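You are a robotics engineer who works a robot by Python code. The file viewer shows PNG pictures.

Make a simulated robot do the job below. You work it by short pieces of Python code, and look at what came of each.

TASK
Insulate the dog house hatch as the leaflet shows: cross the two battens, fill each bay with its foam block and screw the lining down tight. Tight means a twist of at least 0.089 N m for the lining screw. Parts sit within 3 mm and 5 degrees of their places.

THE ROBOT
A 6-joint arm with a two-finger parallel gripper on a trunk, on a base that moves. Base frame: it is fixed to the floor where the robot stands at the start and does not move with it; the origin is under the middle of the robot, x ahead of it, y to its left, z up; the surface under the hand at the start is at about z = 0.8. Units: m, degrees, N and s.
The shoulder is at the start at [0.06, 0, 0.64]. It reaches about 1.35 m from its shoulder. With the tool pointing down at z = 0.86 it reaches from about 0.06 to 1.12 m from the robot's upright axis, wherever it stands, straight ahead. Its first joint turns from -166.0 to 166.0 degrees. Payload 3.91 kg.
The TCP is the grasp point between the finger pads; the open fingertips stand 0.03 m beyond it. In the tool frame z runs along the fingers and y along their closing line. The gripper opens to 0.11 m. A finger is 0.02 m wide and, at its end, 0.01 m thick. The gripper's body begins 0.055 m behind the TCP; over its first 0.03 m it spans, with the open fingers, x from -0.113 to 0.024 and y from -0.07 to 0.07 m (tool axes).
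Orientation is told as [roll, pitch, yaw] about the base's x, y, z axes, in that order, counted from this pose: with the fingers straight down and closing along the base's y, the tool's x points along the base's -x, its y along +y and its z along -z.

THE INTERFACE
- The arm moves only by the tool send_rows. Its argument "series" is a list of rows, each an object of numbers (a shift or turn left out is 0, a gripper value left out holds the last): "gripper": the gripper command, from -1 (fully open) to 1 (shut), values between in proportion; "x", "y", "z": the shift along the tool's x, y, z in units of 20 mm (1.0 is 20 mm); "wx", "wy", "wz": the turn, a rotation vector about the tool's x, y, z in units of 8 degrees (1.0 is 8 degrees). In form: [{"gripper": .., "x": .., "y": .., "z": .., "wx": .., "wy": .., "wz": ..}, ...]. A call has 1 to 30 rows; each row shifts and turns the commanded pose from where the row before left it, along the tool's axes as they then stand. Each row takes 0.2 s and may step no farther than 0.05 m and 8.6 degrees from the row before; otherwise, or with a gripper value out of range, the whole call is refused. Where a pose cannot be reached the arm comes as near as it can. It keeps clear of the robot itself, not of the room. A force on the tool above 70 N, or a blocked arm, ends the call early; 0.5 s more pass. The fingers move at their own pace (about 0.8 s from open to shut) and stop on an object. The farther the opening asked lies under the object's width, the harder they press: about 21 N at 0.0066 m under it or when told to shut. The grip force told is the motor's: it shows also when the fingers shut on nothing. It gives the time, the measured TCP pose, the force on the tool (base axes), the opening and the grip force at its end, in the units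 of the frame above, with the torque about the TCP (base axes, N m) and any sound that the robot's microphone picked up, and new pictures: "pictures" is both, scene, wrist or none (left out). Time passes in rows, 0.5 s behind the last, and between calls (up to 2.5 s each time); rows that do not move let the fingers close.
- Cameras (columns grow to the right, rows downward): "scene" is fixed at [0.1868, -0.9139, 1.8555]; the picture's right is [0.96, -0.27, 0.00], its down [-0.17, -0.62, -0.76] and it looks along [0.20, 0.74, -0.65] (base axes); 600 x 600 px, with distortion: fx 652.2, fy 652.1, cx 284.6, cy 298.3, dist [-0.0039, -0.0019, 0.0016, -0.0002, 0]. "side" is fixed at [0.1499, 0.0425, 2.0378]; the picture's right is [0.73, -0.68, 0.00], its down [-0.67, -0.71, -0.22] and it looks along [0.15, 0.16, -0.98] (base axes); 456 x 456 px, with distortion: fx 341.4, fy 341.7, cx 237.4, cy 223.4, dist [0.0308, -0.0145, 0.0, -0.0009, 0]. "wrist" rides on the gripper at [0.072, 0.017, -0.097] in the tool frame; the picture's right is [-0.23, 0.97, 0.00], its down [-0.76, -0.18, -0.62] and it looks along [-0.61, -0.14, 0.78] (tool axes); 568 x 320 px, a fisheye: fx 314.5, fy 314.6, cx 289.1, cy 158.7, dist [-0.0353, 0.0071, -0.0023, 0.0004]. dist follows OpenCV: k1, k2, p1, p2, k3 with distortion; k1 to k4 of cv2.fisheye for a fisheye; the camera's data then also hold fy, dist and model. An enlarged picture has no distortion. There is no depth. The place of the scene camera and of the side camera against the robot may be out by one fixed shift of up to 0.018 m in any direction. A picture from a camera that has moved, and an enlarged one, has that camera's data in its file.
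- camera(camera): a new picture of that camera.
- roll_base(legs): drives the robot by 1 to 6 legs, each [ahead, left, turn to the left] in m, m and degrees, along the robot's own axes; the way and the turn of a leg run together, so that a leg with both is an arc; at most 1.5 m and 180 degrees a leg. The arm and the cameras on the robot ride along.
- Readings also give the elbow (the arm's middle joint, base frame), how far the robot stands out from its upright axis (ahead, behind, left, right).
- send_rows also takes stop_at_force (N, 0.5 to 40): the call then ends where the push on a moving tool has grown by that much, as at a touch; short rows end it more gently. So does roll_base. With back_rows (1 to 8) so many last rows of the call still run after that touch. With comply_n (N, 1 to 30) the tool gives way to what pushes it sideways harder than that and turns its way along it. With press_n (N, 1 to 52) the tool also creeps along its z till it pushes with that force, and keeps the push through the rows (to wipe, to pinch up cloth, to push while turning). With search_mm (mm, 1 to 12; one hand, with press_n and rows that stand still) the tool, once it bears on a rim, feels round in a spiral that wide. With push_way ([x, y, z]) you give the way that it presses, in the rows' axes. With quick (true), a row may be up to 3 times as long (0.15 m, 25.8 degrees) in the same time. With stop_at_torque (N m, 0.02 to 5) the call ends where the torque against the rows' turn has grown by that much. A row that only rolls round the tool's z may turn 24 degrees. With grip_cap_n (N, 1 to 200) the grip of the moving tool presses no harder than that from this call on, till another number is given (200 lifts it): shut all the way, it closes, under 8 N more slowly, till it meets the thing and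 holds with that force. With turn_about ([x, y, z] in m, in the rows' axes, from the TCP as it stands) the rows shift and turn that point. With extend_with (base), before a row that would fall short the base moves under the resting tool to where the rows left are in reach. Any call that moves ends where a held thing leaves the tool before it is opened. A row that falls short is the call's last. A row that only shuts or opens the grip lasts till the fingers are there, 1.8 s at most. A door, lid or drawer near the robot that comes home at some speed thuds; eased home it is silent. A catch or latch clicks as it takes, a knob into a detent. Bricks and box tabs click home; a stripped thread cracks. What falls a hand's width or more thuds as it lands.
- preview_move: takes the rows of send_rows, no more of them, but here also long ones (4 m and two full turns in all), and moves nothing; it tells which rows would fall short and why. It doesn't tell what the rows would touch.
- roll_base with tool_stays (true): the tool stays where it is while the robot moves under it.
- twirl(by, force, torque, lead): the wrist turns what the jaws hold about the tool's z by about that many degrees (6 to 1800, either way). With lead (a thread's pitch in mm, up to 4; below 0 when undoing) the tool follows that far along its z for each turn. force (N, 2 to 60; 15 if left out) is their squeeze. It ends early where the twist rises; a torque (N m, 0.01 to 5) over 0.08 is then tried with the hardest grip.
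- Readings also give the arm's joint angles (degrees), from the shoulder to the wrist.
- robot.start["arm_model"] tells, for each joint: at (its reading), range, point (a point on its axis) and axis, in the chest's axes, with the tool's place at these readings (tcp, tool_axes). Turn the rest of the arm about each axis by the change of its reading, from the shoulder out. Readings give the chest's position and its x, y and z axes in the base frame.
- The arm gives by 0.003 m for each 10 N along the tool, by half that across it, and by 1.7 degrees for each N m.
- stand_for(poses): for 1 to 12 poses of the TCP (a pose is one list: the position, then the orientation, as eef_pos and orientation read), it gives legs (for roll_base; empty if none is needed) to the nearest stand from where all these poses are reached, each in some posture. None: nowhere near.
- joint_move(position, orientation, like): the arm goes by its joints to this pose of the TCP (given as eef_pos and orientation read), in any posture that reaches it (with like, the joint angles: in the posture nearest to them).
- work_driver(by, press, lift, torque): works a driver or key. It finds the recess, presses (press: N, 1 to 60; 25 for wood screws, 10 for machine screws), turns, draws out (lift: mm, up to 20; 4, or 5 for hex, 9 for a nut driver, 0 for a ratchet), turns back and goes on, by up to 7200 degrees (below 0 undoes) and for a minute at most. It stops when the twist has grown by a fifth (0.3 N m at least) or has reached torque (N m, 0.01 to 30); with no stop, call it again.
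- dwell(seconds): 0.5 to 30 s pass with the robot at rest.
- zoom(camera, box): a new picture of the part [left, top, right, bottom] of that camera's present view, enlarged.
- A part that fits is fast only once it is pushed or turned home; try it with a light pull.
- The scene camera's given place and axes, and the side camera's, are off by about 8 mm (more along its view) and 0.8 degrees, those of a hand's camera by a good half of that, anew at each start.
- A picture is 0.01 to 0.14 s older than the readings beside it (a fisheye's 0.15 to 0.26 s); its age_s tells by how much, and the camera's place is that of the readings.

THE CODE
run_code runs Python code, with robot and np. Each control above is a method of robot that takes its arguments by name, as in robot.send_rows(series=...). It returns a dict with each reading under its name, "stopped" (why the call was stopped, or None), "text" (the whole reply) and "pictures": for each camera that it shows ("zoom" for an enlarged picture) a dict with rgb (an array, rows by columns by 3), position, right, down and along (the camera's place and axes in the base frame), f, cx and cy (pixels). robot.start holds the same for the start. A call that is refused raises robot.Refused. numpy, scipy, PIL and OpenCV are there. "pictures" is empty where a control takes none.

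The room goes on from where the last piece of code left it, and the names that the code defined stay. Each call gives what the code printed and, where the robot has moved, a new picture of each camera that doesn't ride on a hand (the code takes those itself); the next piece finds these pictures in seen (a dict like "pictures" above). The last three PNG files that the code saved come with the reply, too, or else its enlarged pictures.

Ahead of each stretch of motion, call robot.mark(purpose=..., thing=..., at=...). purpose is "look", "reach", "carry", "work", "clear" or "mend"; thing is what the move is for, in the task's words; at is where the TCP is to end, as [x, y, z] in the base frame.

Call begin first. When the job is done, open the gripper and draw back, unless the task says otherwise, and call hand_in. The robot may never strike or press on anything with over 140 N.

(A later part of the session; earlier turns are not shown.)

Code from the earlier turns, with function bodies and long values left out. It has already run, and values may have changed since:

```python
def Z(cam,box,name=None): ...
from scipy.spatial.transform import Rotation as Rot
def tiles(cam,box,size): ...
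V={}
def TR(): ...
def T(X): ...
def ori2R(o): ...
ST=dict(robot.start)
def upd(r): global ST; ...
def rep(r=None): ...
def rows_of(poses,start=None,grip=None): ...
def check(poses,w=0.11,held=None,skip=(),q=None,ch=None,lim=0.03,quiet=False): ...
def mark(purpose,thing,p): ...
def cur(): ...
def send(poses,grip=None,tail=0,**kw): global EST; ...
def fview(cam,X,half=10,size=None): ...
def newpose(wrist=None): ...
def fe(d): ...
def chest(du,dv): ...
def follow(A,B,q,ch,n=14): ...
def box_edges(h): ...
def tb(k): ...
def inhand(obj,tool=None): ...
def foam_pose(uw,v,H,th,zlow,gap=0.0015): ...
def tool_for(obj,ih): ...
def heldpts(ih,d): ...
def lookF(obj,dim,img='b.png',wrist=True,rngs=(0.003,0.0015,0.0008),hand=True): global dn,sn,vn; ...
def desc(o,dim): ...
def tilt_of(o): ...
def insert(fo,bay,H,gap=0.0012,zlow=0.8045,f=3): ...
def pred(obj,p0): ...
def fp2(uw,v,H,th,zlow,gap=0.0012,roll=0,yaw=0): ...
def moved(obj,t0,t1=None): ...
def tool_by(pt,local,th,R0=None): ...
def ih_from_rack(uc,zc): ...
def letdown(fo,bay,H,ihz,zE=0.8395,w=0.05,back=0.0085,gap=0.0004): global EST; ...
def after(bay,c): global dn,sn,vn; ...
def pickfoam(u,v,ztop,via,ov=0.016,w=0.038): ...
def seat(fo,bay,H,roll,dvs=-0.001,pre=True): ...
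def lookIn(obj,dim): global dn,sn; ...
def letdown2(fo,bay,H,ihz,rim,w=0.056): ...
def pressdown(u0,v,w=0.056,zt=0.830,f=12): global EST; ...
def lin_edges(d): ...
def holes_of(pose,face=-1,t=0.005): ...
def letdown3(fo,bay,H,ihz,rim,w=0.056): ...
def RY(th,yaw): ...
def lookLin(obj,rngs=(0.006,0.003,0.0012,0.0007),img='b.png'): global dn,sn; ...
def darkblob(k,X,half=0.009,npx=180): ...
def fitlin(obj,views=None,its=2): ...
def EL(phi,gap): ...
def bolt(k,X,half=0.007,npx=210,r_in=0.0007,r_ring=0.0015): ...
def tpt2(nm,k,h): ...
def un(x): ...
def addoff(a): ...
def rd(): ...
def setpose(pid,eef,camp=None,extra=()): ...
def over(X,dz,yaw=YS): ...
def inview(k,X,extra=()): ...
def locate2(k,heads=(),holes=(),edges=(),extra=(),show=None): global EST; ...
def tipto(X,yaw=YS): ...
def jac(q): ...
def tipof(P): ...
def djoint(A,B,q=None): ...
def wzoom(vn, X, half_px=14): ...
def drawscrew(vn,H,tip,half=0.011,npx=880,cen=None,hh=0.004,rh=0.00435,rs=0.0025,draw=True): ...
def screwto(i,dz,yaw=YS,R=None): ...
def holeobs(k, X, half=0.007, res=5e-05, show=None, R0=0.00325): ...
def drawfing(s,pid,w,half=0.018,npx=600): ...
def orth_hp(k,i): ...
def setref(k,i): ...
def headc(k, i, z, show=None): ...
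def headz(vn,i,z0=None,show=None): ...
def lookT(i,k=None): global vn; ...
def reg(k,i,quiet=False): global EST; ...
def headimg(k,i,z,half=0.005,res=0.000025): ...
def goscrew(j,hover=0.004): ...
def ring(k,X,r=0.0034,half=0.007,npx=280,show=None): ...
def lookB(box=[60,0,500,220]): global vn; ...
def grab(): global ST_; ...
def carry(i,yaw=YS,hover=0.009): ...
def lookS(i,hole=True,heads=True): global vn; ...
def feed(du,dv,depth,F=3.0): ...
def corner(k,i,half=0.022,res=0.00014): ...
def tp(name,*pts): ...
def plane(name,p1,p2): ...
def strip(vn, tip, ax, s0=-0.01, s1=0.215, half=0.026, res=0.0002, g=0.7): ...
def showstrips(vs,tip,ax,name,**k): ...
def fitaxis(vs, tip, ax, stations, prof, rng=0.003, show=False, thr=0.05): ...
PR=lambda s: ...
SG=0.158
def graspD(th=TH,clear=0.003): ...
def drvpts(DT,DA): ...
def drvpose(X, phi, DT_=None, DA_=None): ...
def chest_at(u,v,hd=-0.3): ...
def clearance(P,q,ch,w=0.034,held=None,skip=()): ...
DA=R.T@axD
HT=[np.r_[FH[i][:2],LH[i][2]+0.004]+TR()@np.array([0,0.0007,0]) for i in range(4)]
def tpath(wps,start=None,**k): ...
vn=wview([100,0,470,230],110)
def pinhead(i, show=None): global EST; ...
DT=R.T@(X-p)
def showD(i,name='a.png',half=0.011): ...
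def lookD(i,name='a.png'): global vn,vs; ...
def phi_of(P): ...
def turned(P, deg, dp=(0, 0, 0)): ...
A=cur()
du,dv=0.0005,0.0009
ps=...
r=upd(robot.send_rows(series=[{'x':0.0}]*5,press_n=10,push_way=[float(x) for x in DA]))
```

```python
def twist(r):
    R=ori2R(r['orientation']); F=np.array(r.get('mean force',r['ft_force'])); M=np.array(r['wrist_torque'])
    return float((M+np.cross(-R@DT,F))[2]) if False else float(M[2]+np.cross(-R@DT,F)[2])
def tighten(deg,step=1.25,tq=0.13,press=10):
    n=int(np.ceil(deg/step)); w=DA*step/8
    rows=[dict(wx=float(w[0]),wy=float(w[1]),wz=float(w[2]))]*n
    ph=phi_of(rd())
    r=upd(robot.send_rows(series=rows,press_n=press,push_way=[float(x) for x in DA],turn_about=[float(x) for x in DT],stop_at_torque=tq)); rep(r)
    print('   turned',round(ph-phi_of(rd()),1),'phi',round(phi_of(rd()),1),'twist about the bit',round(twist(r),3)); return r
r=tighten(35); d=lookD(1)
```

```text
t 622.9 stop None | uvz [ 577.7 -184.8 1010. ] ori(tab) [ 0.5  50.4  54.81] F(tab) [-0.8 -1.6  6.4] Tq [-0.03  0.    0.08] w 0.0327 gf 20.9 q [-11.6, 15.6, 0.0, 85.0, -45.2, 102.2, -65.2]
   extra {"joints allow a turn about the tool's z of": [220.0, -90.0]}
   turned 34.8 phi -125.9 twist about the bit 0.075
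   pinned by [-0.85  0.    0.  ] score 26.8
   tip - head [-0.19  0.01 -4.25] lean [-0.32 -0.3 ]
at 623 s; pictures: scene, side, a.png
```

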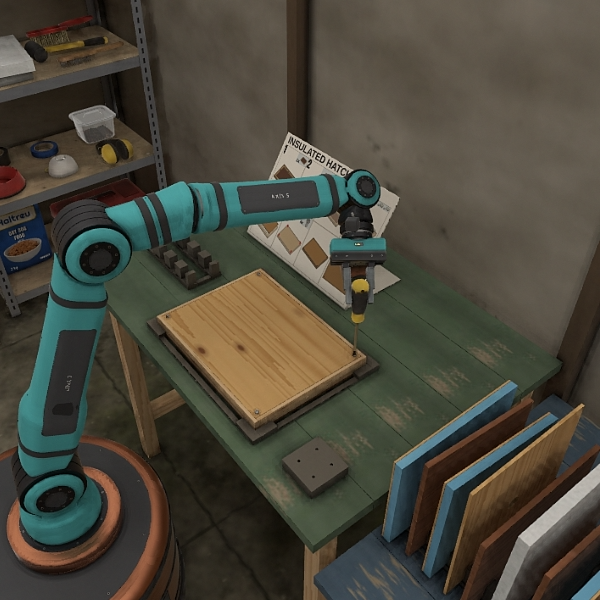

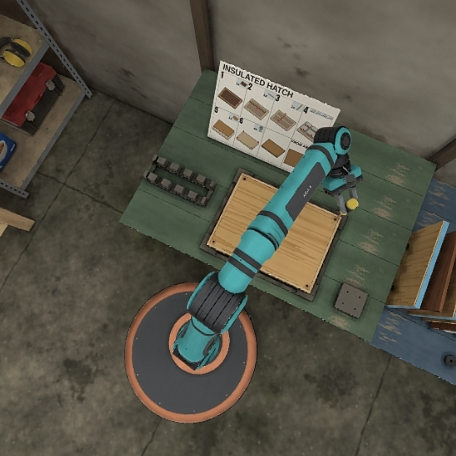

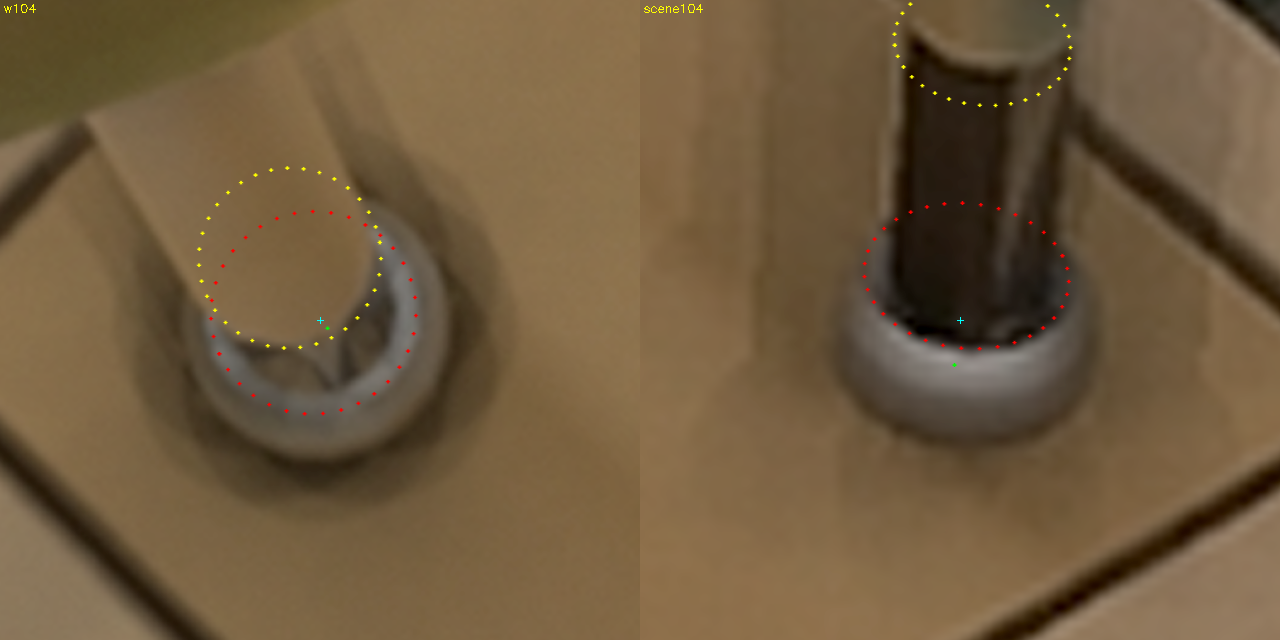

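```python
def readtw(n=3):
    o=[]
    for k in range(n): o.append(twist(upd(robot.dwell(seconds=0.5))))
    print('   twist at rest',np.round(o,3),'mean',round(np.mean(o),3),'Fz',ST['mean force'][2]); return o
r=tighten(12.5,tq=0.08); o=readtw(2); d=lookD(1)
```

```text
t 626.3 stop None | uvz [ 580.7 -188.1 1008.8] ori(tab) [ 0.7  50.5  42.91] F(tab) [-0.4  0.1  7.2] Tq [-0.02  0.09  0.09] w 0.0327 gf 21.8 q [-10.2, 18.8, 0.0, 80.5, -41.3, 110.4, -58.2]
   extra {"joints allow a turn about the tool's z of": [200.0, -80.0]}
   turned 12.2 phi -138.1 twist about the bit 0.095
   twist at rest [0.042 0.018] mean 0.03 Fz 6.66
   pinned by [-0.7 -0.3  0. ] score 27.6
   tip - head [-0.18 -0.07 -4.4 ] lean [-0.55 -0.17]
at 627 s; pictures: scene, side, a.png
```

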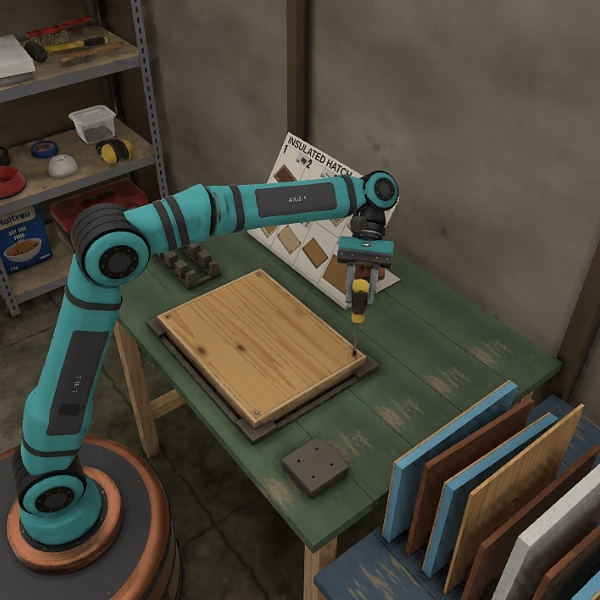

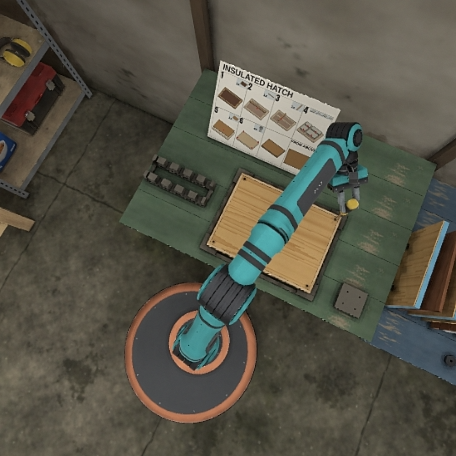

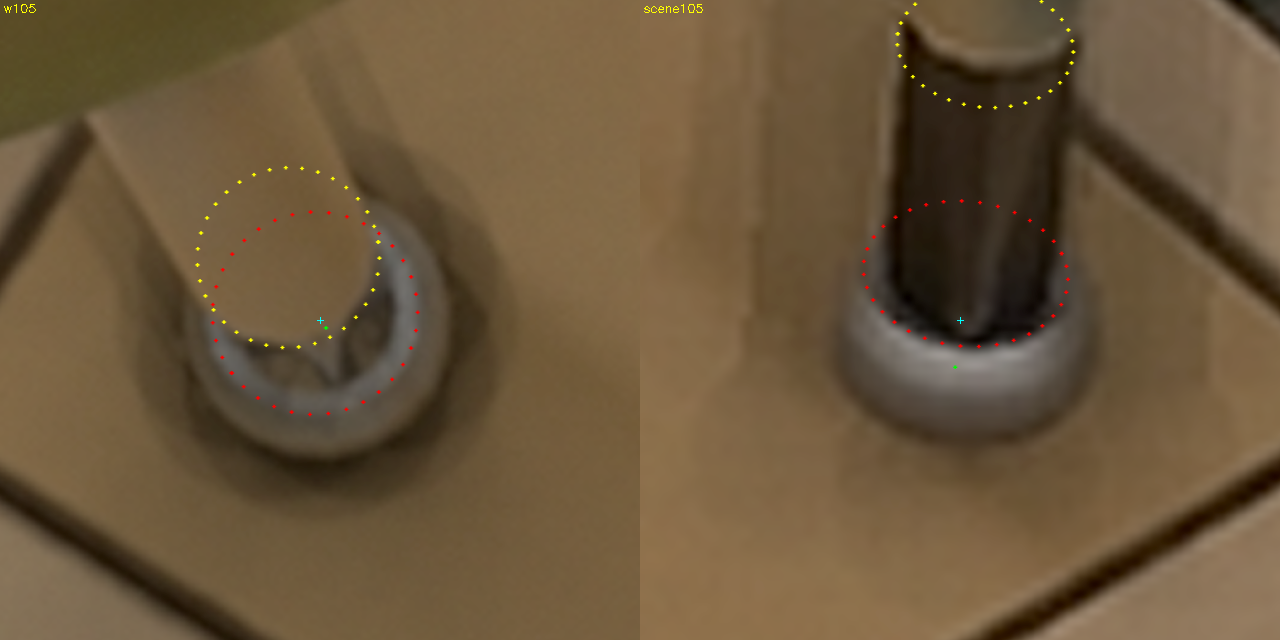

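```python
def reswing(i,back=93,up=0.0095):
    A=cur(); P1=turned(A,0,(0,0,up*0.6)); P2=turned(A,-back*0.08,(0,0,up)); P3=turned(A,-back,(0,0,up))
    ps=[turned(A,0,(0,0,up*0.3)),P1]+tpath([P2,P3],start=P1,vmax=0.005,wmax=8,blend=0.5)
    check(ps,0.033,skip=('driver',),lim=0.05); return ps
ps=reswing(1); r=send(ps,tail=2); d=lookD(1); print(phi_of(cur()))
```

```text
16 rows; q end [  -6.   -5.    0.  109.  -40.   37. -127.] min [ -13.   -5.    0.   80.  -53.   37. -127.] max [ -6.  19.   0. 109. -40. 111. -58.] maxstep 8.0
  near: {}
t 631.1 stop None | uvz [ 553.3 -186.9 1014.3] ori(tab) [  0.8   50.6  135.31] F(tab) [ 0.1  0.6 -0.4] Tq [-0.02 -0.   -0.02] w 0.0327 gf 21.1 q [-5.7, -5.2, 0.0, 109.2, -40.5, 36.3, -126.2]
   extra {'mean force': [0.22, 0.26, -1.06], "joints allow a turn about the tool's z of": [300.0, -40.0]}
   pinned by [-0.5  0.1  0. ] score 26.5
   tip - head [-0.1  -0.87  1.22] lean [ 0.34 -0.74]
-45.91627412083595
at 631 s; pictures: scene, side, a.png
```

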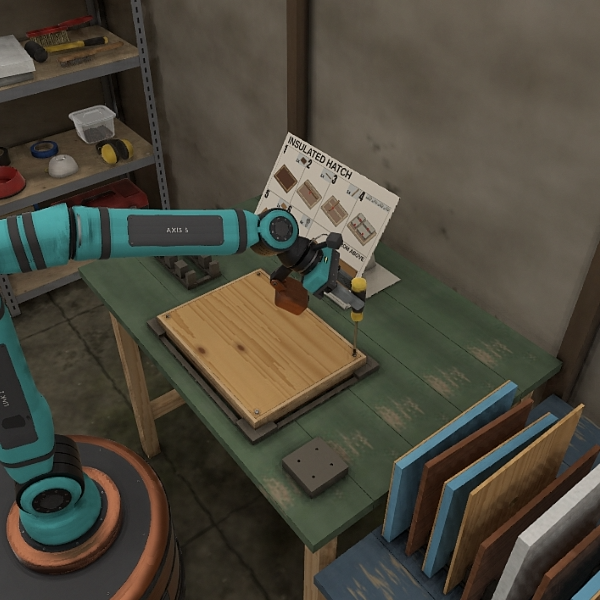

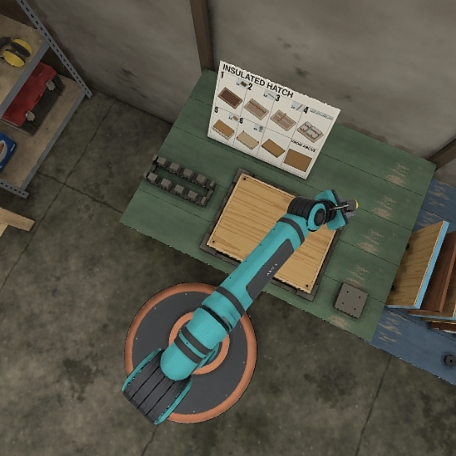

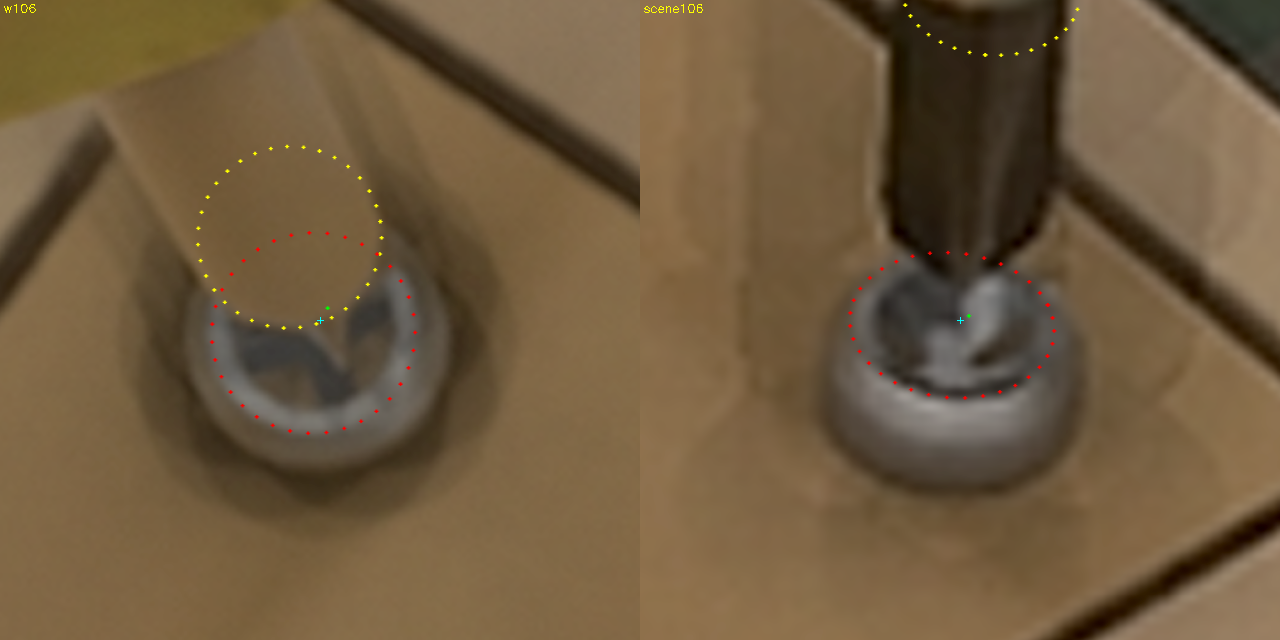

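```python
def setin(d,dphi=0,extra=0.0055):
    A=cur(); du,dv=-d[0]*0.8,-d[1]*0.8; h=max(d[2]-0.001,0.0006); ps=[]
    n0=max(1,int(np.ceil(h/0.0015)),int(np.ceil(abs(dphi)/5)))
    ps=[turned(A,dphi*k/n0,(du*min(1,1.5*k/n0),dv*min(1,1.5*k/n0),-h*k/n0)) for k in range(1,n0+1)]
    ps+=[turned(A,dphi,(du,dv,-h-0.0009*k)) for k in range(1,int((extra+0.002)/0.0009)+1)]
    return send(ps,stop_at_force=3)
def tighten(deg,step=2.5,tq=0.14,press=10,lead=3):
    n=min(30-lead,int(np.ceil(deg/step))); w=DA*step/8
    rows=[{'x':0.0}]*lead+[dict(wx=float(w[0]),wy=float(w[1]),wz=float(w[2]))]*n
    ph=phi_of(rd())
    r=upd(robot.send_rows(series=rows,press_n=press,push_way=[float(x) for x in DA],turn_about=[float(x) for x in DT],stop_at_torque=tq)); rep(r)
    print('   turned',round(ph-phi_of(rd()),1),'phi',round(phi_of(rd()),1),'twist about the bit',round(twist(r),3)); return r
r=setin(d,-6); d=lookD(1,'b.png')
if abs(d[0])<0.0012 and abs(d[1])<0.0012 and d[2]<-0.002:
    r=tighten(67); d=lookD(1)
```

```text
t 633.7 stop stopped in row 10: the force on the tool changed by as much as was asked; the commanded pose now lies on the row's line, as far along as the tool got | uvz [ 552.7 -185.7 1009.7] ori(tab) [  1.1   50.8  141.51] F(tab) [-0.  -0.6  1.3] Tq [-0.08 -0.07  0.02] w 0.0327 gf 20.4 q [-4.2, -5.9, 0.0, 110.5, -34.5, 31.3, -136.0]
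   extra {"joints allow a turn about the tool's z of": [310.0, -30.0], 'stopped in row 10': "the force on the tool changed by as much as was asked; the commanded pose now lies on the row's line, as far along as the tool got"}
   pinned by [-0.6   0.05  0.  ] score 24.0
   tip - head [ 0.22 -0.03 -3.97] lean [ 0.42 -0.93]
t 636.3 stop stopped in row 10: the torque grew by the amount asked; the commanded pose is now the measured one | uvz [ 555.  -183.6 1008.7] ori(tab) [  0.2   50.9  127.61] F(tab) [-0.7 -0.2  2.4] Tq [ 0.01  0.04 -0.01] w 0.0327 gf 20.9 q [-7.7, -4.0, 0.0, 108.7, -46.8, 41.8, -114.8]
   extra {"joints allow a turn about the tool's z of": [280.0, -50.0], 'stopped in row 10': 'the torque grew by the amount asked; the commanded pose is now the measured one'}
   turned 12.7 phi -52.7 twist about the bit 0.002
   pinned by [-1.2  0.1  0. ] score 22.1
   tip - head [-0.21  0.54 -3.83] lean [ 0.69 -0.68]
at 636 s; pictures: scene, side, b.png, a.png
```

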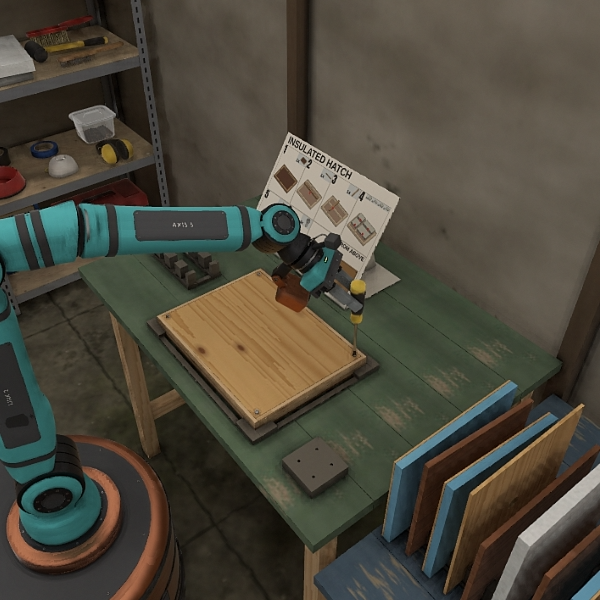

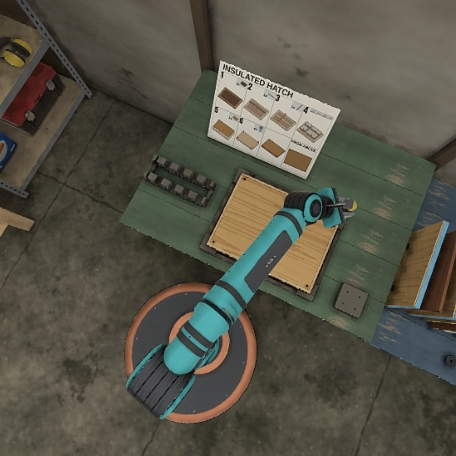

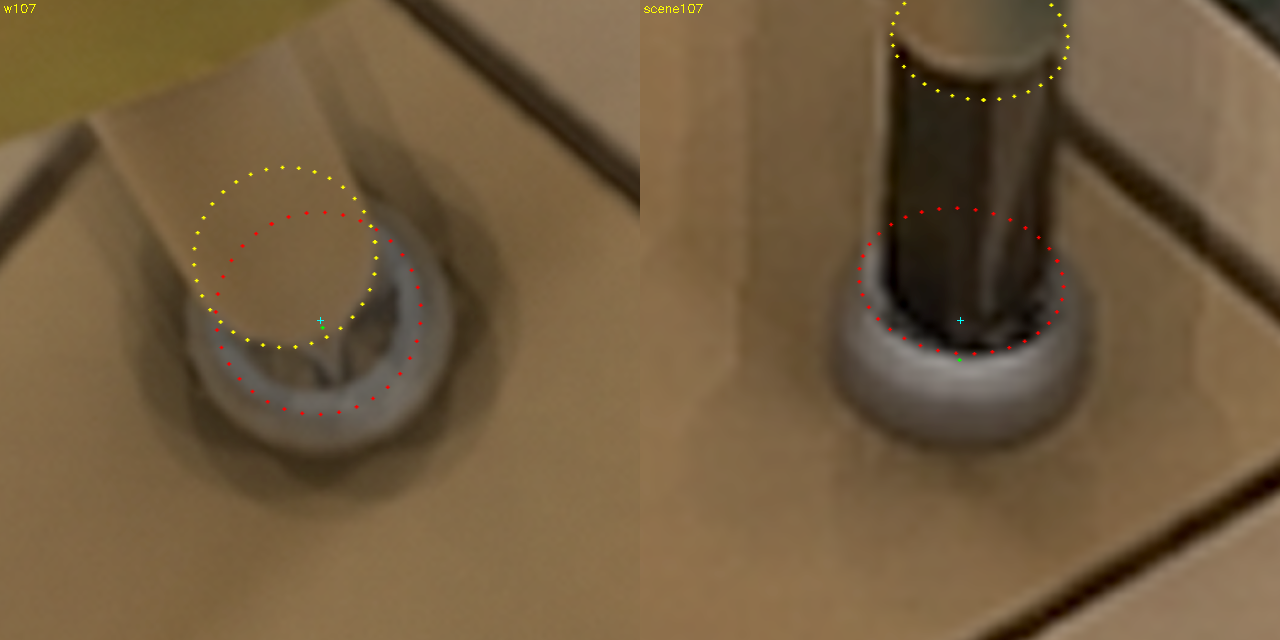

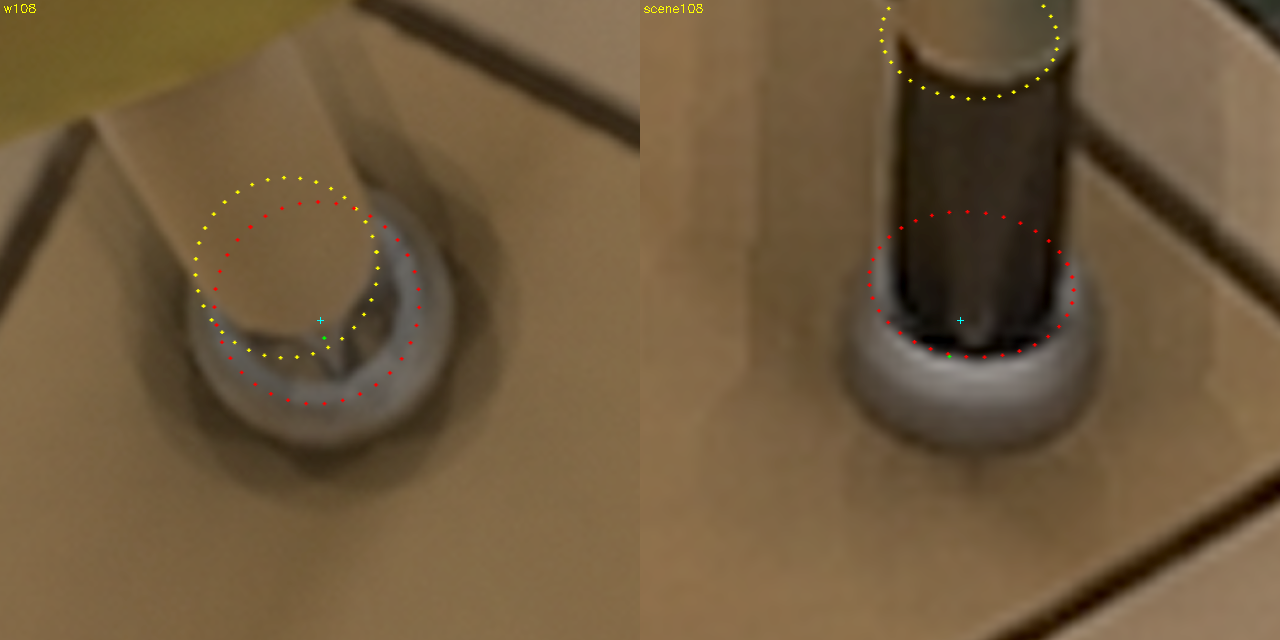

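```python
r=tighten(30,step=2.0,tq=0.18); d=lookD(1)
print(r['text'][-300:])
```

```text
t 638.6 stop stopped in row 7: the torque grew by the amount asked; the commanded pose is now the measured one | uvz [ 555.8 -183.3 1008.6] ori(tab) [  0.    51.   121.41] F(tab) [-0.1  0.9  1.4] Tq [ 0.04 -0.08  0.08] w 0.0327 gf 21.1 q [-9.1, -3.0, 0.0, 107.7, -49.9, 46.8, -107.9]
   extra {"joints allow a turn about the tool's z of": [280.0, -60.0], 'stopped in row 7': 'the torque grew by the amount asked; the commanded pose is now the measured one'}
   turned 5.9 phi -58.7 twist about the bit 0.072
   pinned by [-0.6   0.15  0.  ] score 24.6
   tip - head [-0.33  0.72 -4.07] lean [ 0.8  -0.79]
, heading: [-0.1559, 0.0484, -0.1]
stands out: [0.779, 0.305, 0.305, 0.305]
chest position: [-0.0946, 0.0424, 0.6394]
chest axes: [[1.0, -0.0024, -0.0027], [0.0024, 1.0, -0.0003], [0.0027, 0.0003, 1.0]]
stopped in row 7: the torque grew by the amount asked; the commanded pose is now the measured one
at 639 s; pictures: scene, side, a.png
```

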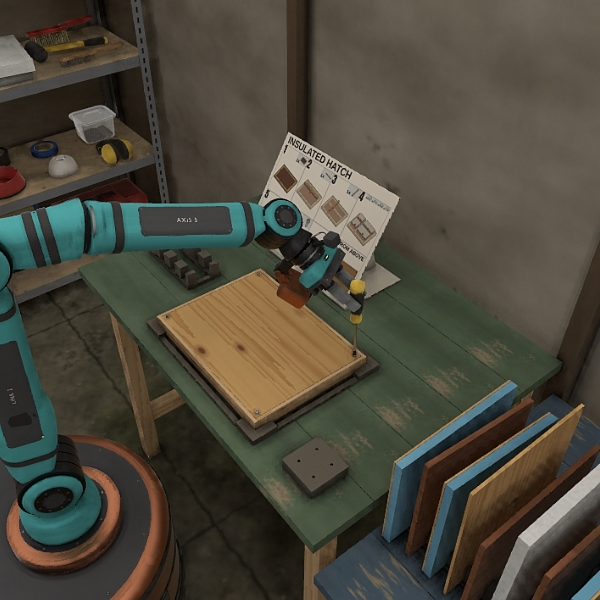

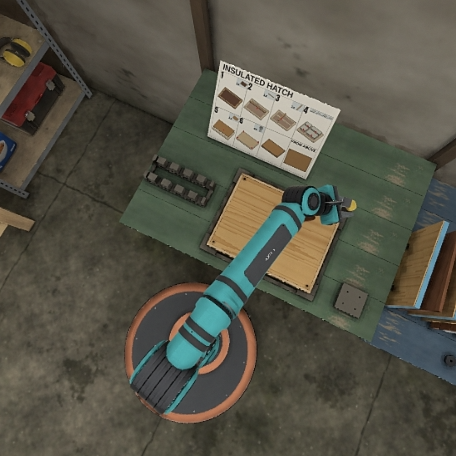

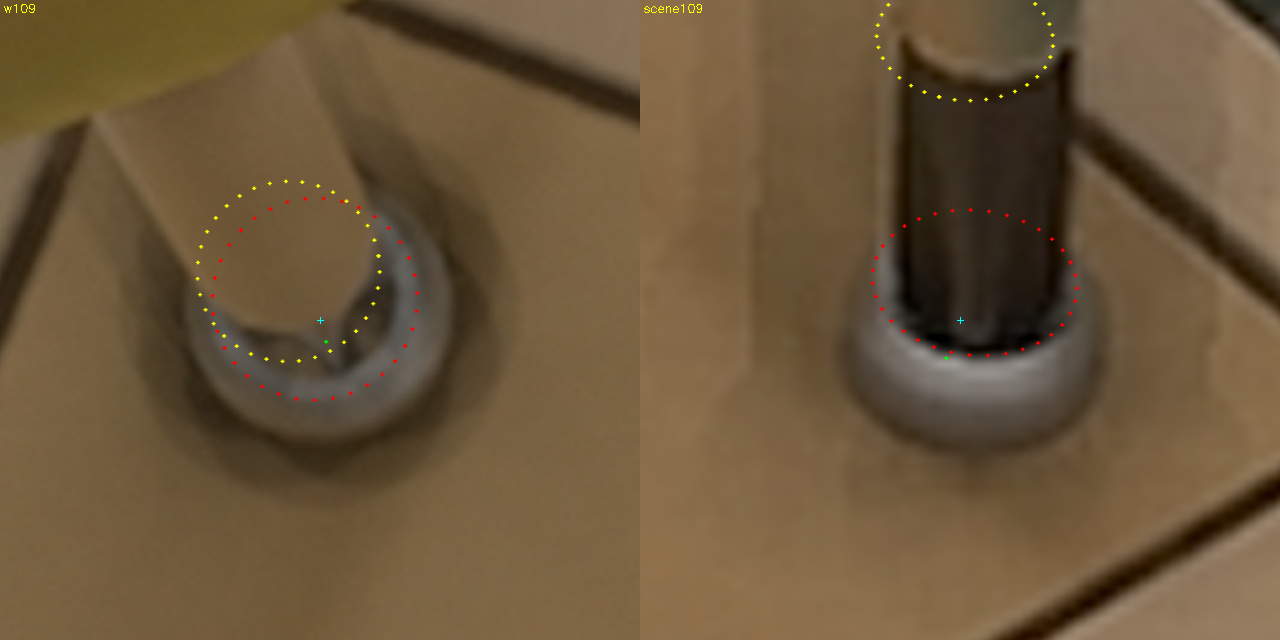

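```python
def repivot(dfw,dy=0.0,dax=0.0):
    # the driver turned a little in the fingers: its tip moved dfw forward (in the plane of the hand)
    global DT,DA
    G=DT-SG*DA; f=np.array([0,0,1.])-DA*DA[2]; f/=np.linalg.norm(f)
    DT=DT+dfw*f+np.array([0,dy,0]); DA=(DT-G)/np.linalg.norm(DT-G); DT=DT+dax*DA
repivot(0.00105,0,-0.0013); d=showD(1,'b.png')
def hop(i,phi,hover=0.007):
    A=cur(); P1=turned(A,0,(0,0,0.006)); P2=turned(A,0,(0,0,0.028)); P3=drvpose(HT[i]+[0,0,0.026],phi); P4=drvpose(HT[i]+[0,0,hover],phi)
    dphi=phi-phi_of(A); mid=[]
    if abs(dphi)>100: mid=[drvpose((P2[0]+P2[1]@DT+P3[0]+P3[1]@DT)/2,phi_of(A)+dphi/2)]
    ps=[turned(A,0,(0,0,0.002)),P1]+tpath([P2]+mid+[P3,P4],start=P1,vmax=0.028,wmax=8,blend=[0.7]+[0.3]*len(mid)+[0.7])
    q=check(ps,0.033,held=drvpts(DT,DA),skip=('driver',),lim=0.04)
    sw=[drvpose(HT[i],phi-k) for k in range(0,61,5)]; check(sw,0.033,q=q,skip=('driver',),lim=0.06)
    return ps
ps=hop(3,-100)
mark('carry','screwdriver',drvpose(HT[3],-100)[0])
r=send(ps,tail=3); d=lookD(3); print(phi_of(cur()))
```

```text
tip - head [ 0.19 -0.16 -2.75] lean [ 1.   -1.12]
14 rows; q end [ -8. -17.   0. 119. -51.  79. -84.] min [ -10.  -17.    0.  106.  -51.   47. -109.] max [ -8.  -3.   0. 119. -49.  80. -84.] maxstep 4.0
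  near: {'held-table': (38, 0), 'held-frame': (3, 0), 'held-jig': (25, 0)}
13 rows; q end [ -0.  -1.   0. 105. -33. 113. -45.] min [ -8. -16.   0. 105. -51.  79. -83.] max [ -0.  -1.   0. 119. -33. 113. -45.] maxstep 4.0
  near: {}
t 642.0 stop None | uvz [ 308.7 -182.4 1018.9] ori(tab) [ 0.6  49.8  80.61] F(tab) [ 1.1 -0.2 -1. ] Tq [0.02 0.01 0.04] w 0.0327 gf 21.1 q [-7.4, -16.6, 0.0, 118.5, -50.8, 79.1, -83.9]
   extra {'mean force': [-0.27, -0.24, -1.16], "joints allow a turn about the tool's z of": [250.0, -80.0]}
   pinned by [-0.85  0.2   0.  ] score 33.2
   tip - head [0.08 0.19 6.96] lean [-0.13 -0.23]
-100.24247435819673
at 642 s; pictures: scene, side, b.png, a.png
```

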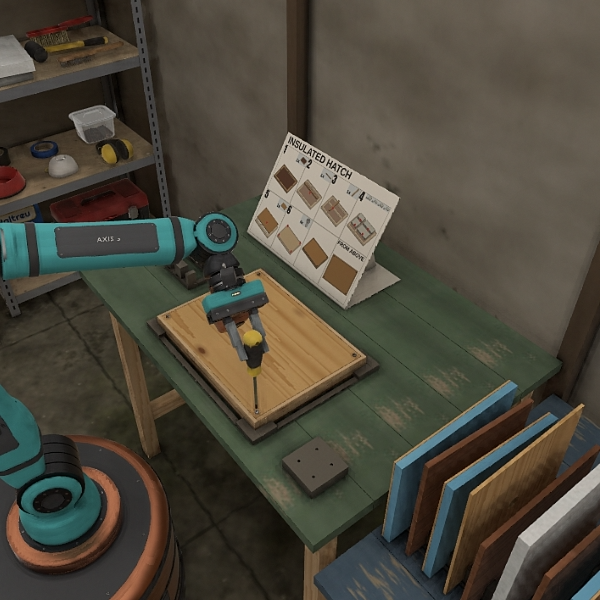

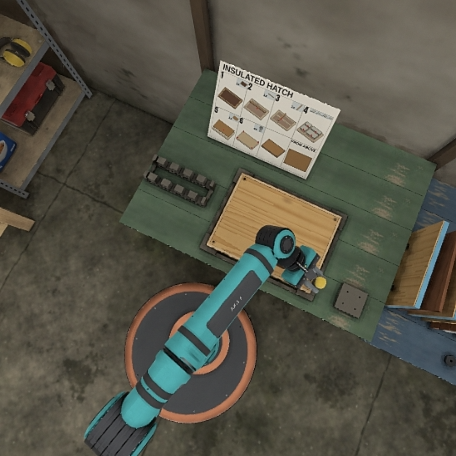

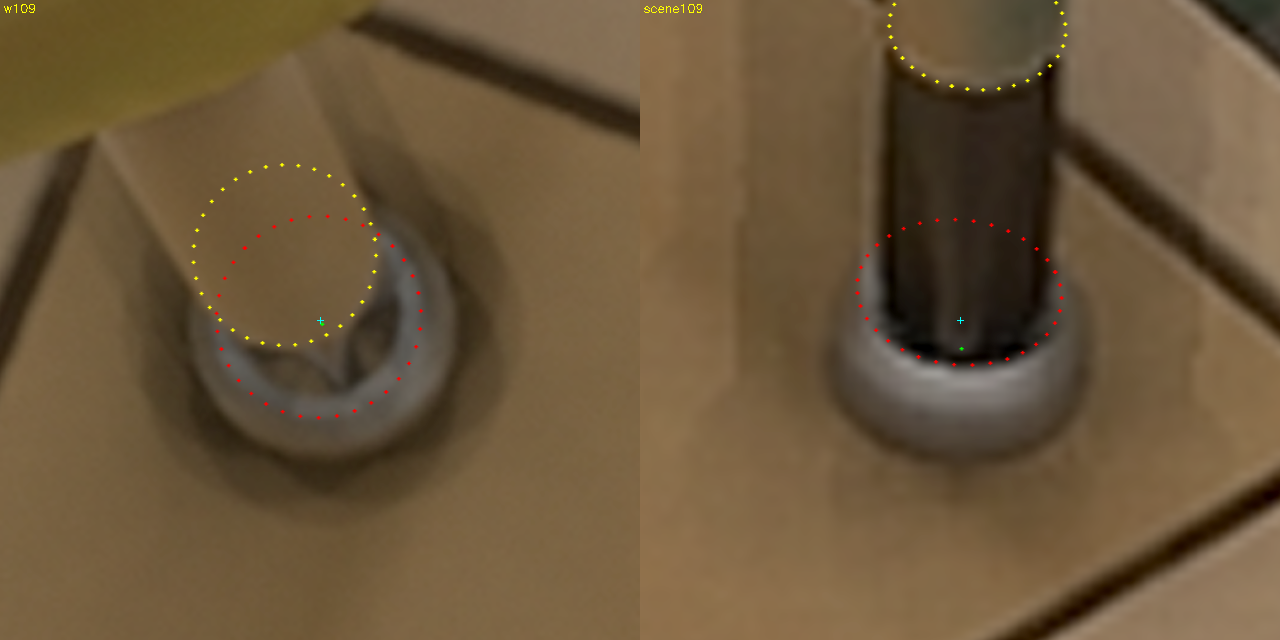

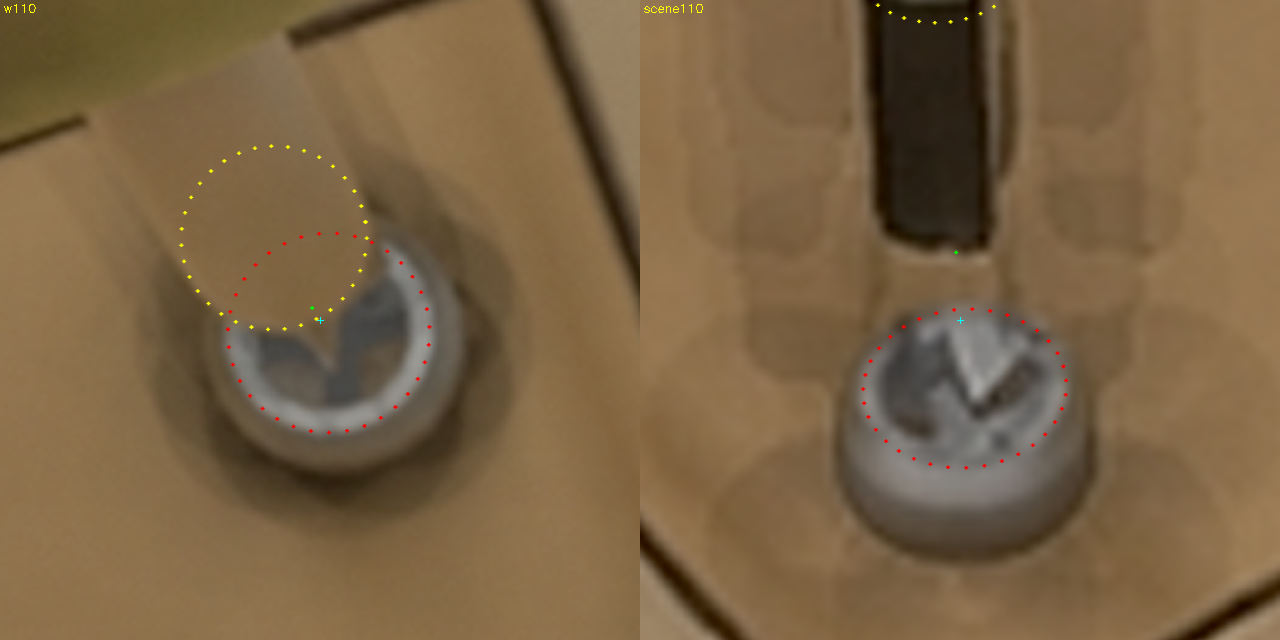

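```python
mark('work','lining screw',drvpose(HT[3]-[0,0,0.003],-145)[0])
r=setin(d,0); d=lookD(3,'b.png')
if abs(d[0])<0.0012 and abs(d[1])<0.0012 and d[2]<-0.0012:
    r=tighten(56,step=2.1,tq=0.18); d=lookD(3)
```

```text
t 644.8 stop stopped in row 11: the force on the tool changed by as much as was asked; the commanded pose now lies on the row's line, as far along as the tool got | uvz [ 307.6 -184.3 1010.6] ori(tab) [ 0.9  49.6  80.81] F(tab) [-0.7  0.8  0. ] Tq [ 0.14  0.09 -0.02] w 0.0327 gf 21.5 q [-7.2, -16.3, 0.0, 119.3, -50.8, 78.5, -83.4]
   extra {"joints allow a turn about the tool's z of": [250.0, -80.0], 'stopped in row 11': "the force on the tool changed by as much as was asked; the commanded pose now lies on the row's line, as far along as the tool got"}
   pinned by [-0.45  0.45  0.  ] score 30.5
   tip - head [ 0.22 -0.16 -1.86] lean [-0.25  0.06]
t 653.3 stop stopped in row 27: the torque grew by the amount asked; the commanded pose is now the measured one | uvz [ 319.6 -191.7 1009.1] ori(tab) [ 1.1  50.1  32.91] F(tab) [ 0.3 -0.   0.8] Tq [0.07 0.08 0.05] w 0.0325 gf 20.9 q [-2.4, -3.1, 0.0, 107.5, -38.7, 107.9, -53.0]
   extra {"joints allow a turn about the tool's z of": [200.0, -90.0], 'stopped in row 27': 'the torque grew by the amount asked; the commanded pose is now the measured one'}
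   turned 48.2 phi -148.6 twist about the bit 0.047
   pinned by [-0.3   0.15  0.  ] score 29.5
   tip - head [ 0.18 -0.68 -2.73] lean [-0.62  0.07]
at 653 s; pictures: scene, side, b.png, a.png
```

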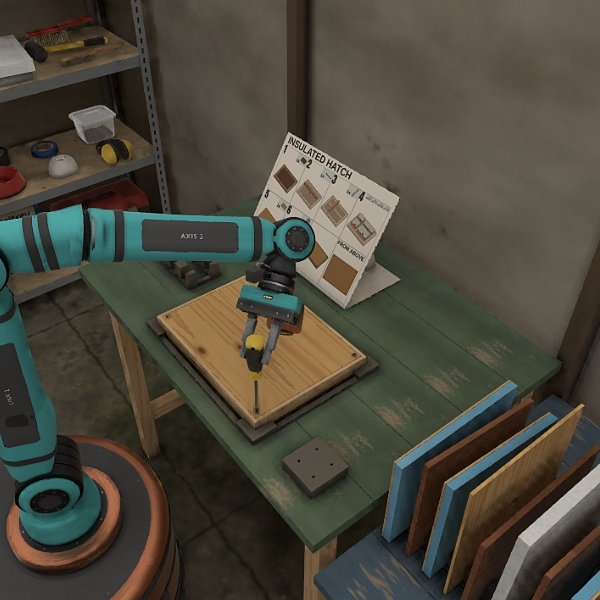

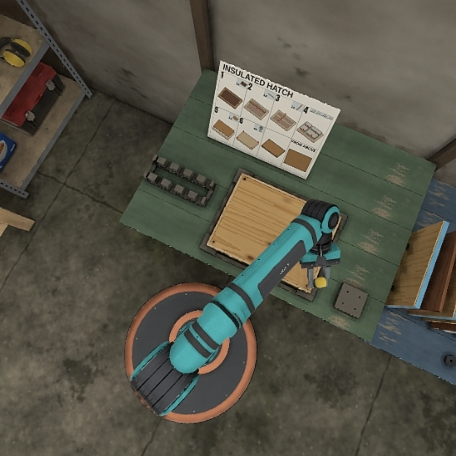

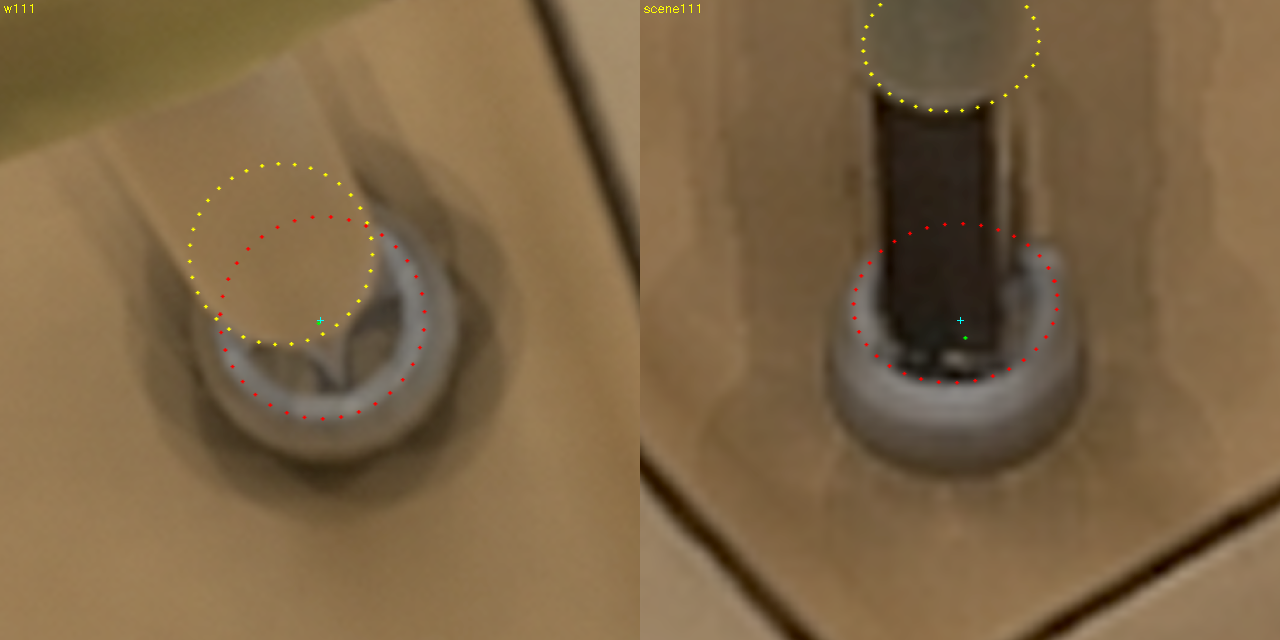

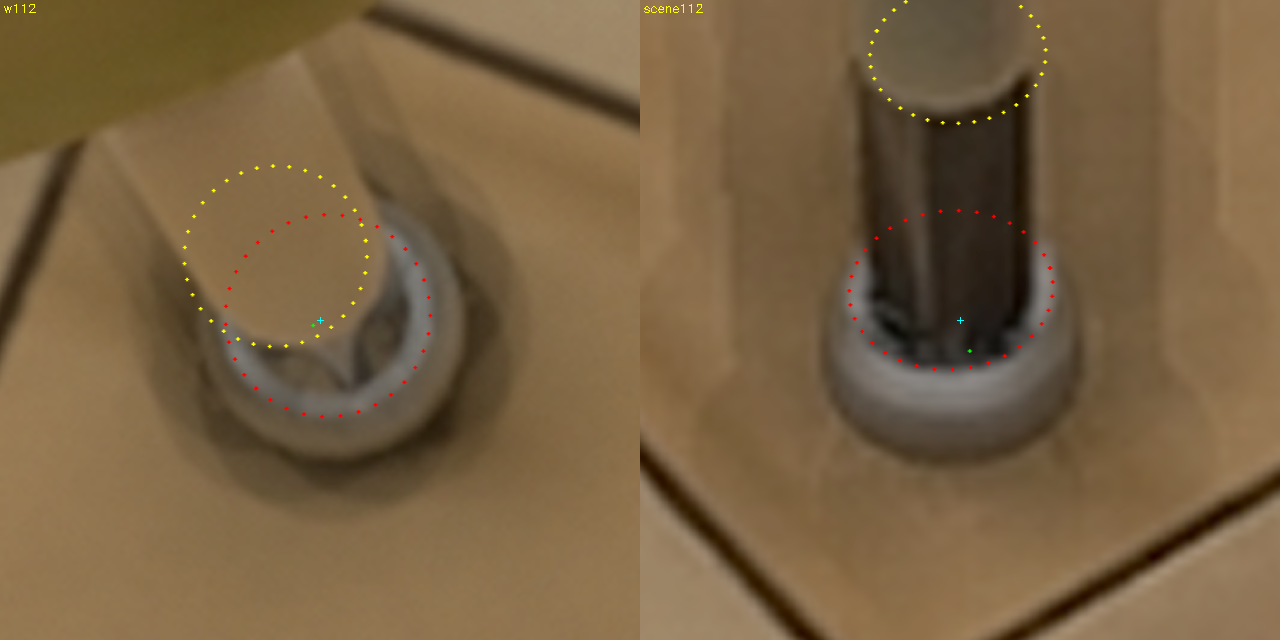

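```python
repivot(0.0,0.0004,0.0)
ps=hop(2,-6)
pv=robot.preview_move(series=rows_of(ps)); print(pv['text'][:300])
```

```text
23 rows; q end [ -49.  -37.    0.  131.  -35.   47. -132.] min [ -49.  -37.    0.  106.  -50.   47. -133.] max [ -2.  -3.   0. 131. -34. 109. -53.] maxstep 8.0
  near: {'held-table': (38, 0), 'held-frame': (3, 0), 'held-jig': (25, 0)}
13 rows; q end [-60. -19.   0. 122. -48.  93. -71.] min [ -61.  -37.    0.  122.  -51.   47. -131.] max [-49. -19.   0. 131. -35.  93. -71.] maxstep 9.0
  near: {}
every row is in reach
at 653 s; pictures: scene, side
```

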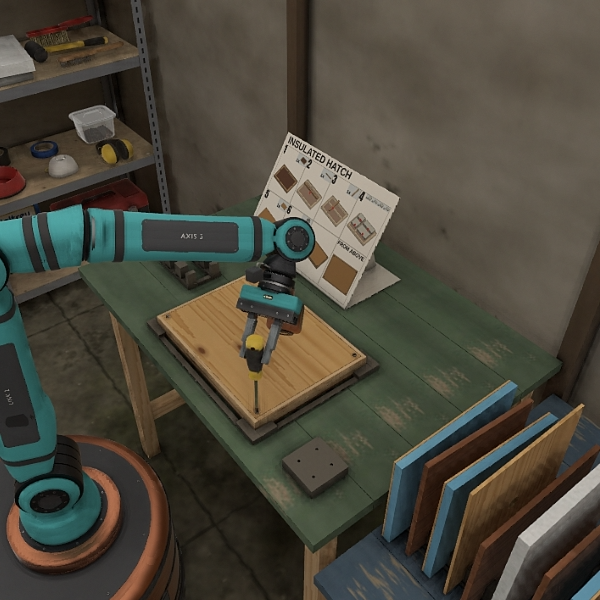

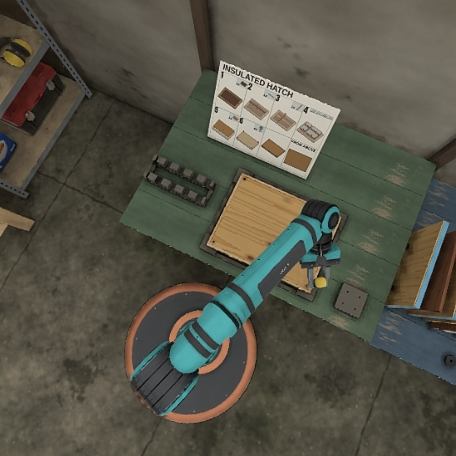

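```python
mark('carry','screwdriver',drvpose(HT[2],-6)[0])
r=send(ps,tail=3); d=lookD(2); print(phi_of(cur()))
```

```text
t 659.3 stop None | uvz [ 287.   163.9 1018.1] ori(tab) [  0.    49.5  174.31] F(tab) [ 0.1  0.4 -0.8] Tq [ 0.02  0.06 -0.01] w 0.0325 gf 21.3 q [-49.0, -36.9, 0.0, 130.7, -34.4, 47.2, -132.2]
   extra {'mean force': [0.0, 0.17, -0.77], "joints allow a turn about the tool's z of": [300.0, -40.0]}
   pinned by [-1.45  0.85  0.  ] score 22.4
   tip - head [-2.88  0.36  5.87] lean [0.03 0.02]
-5.98215705428553
at 659 s; pictures: scene, side, a.png
```

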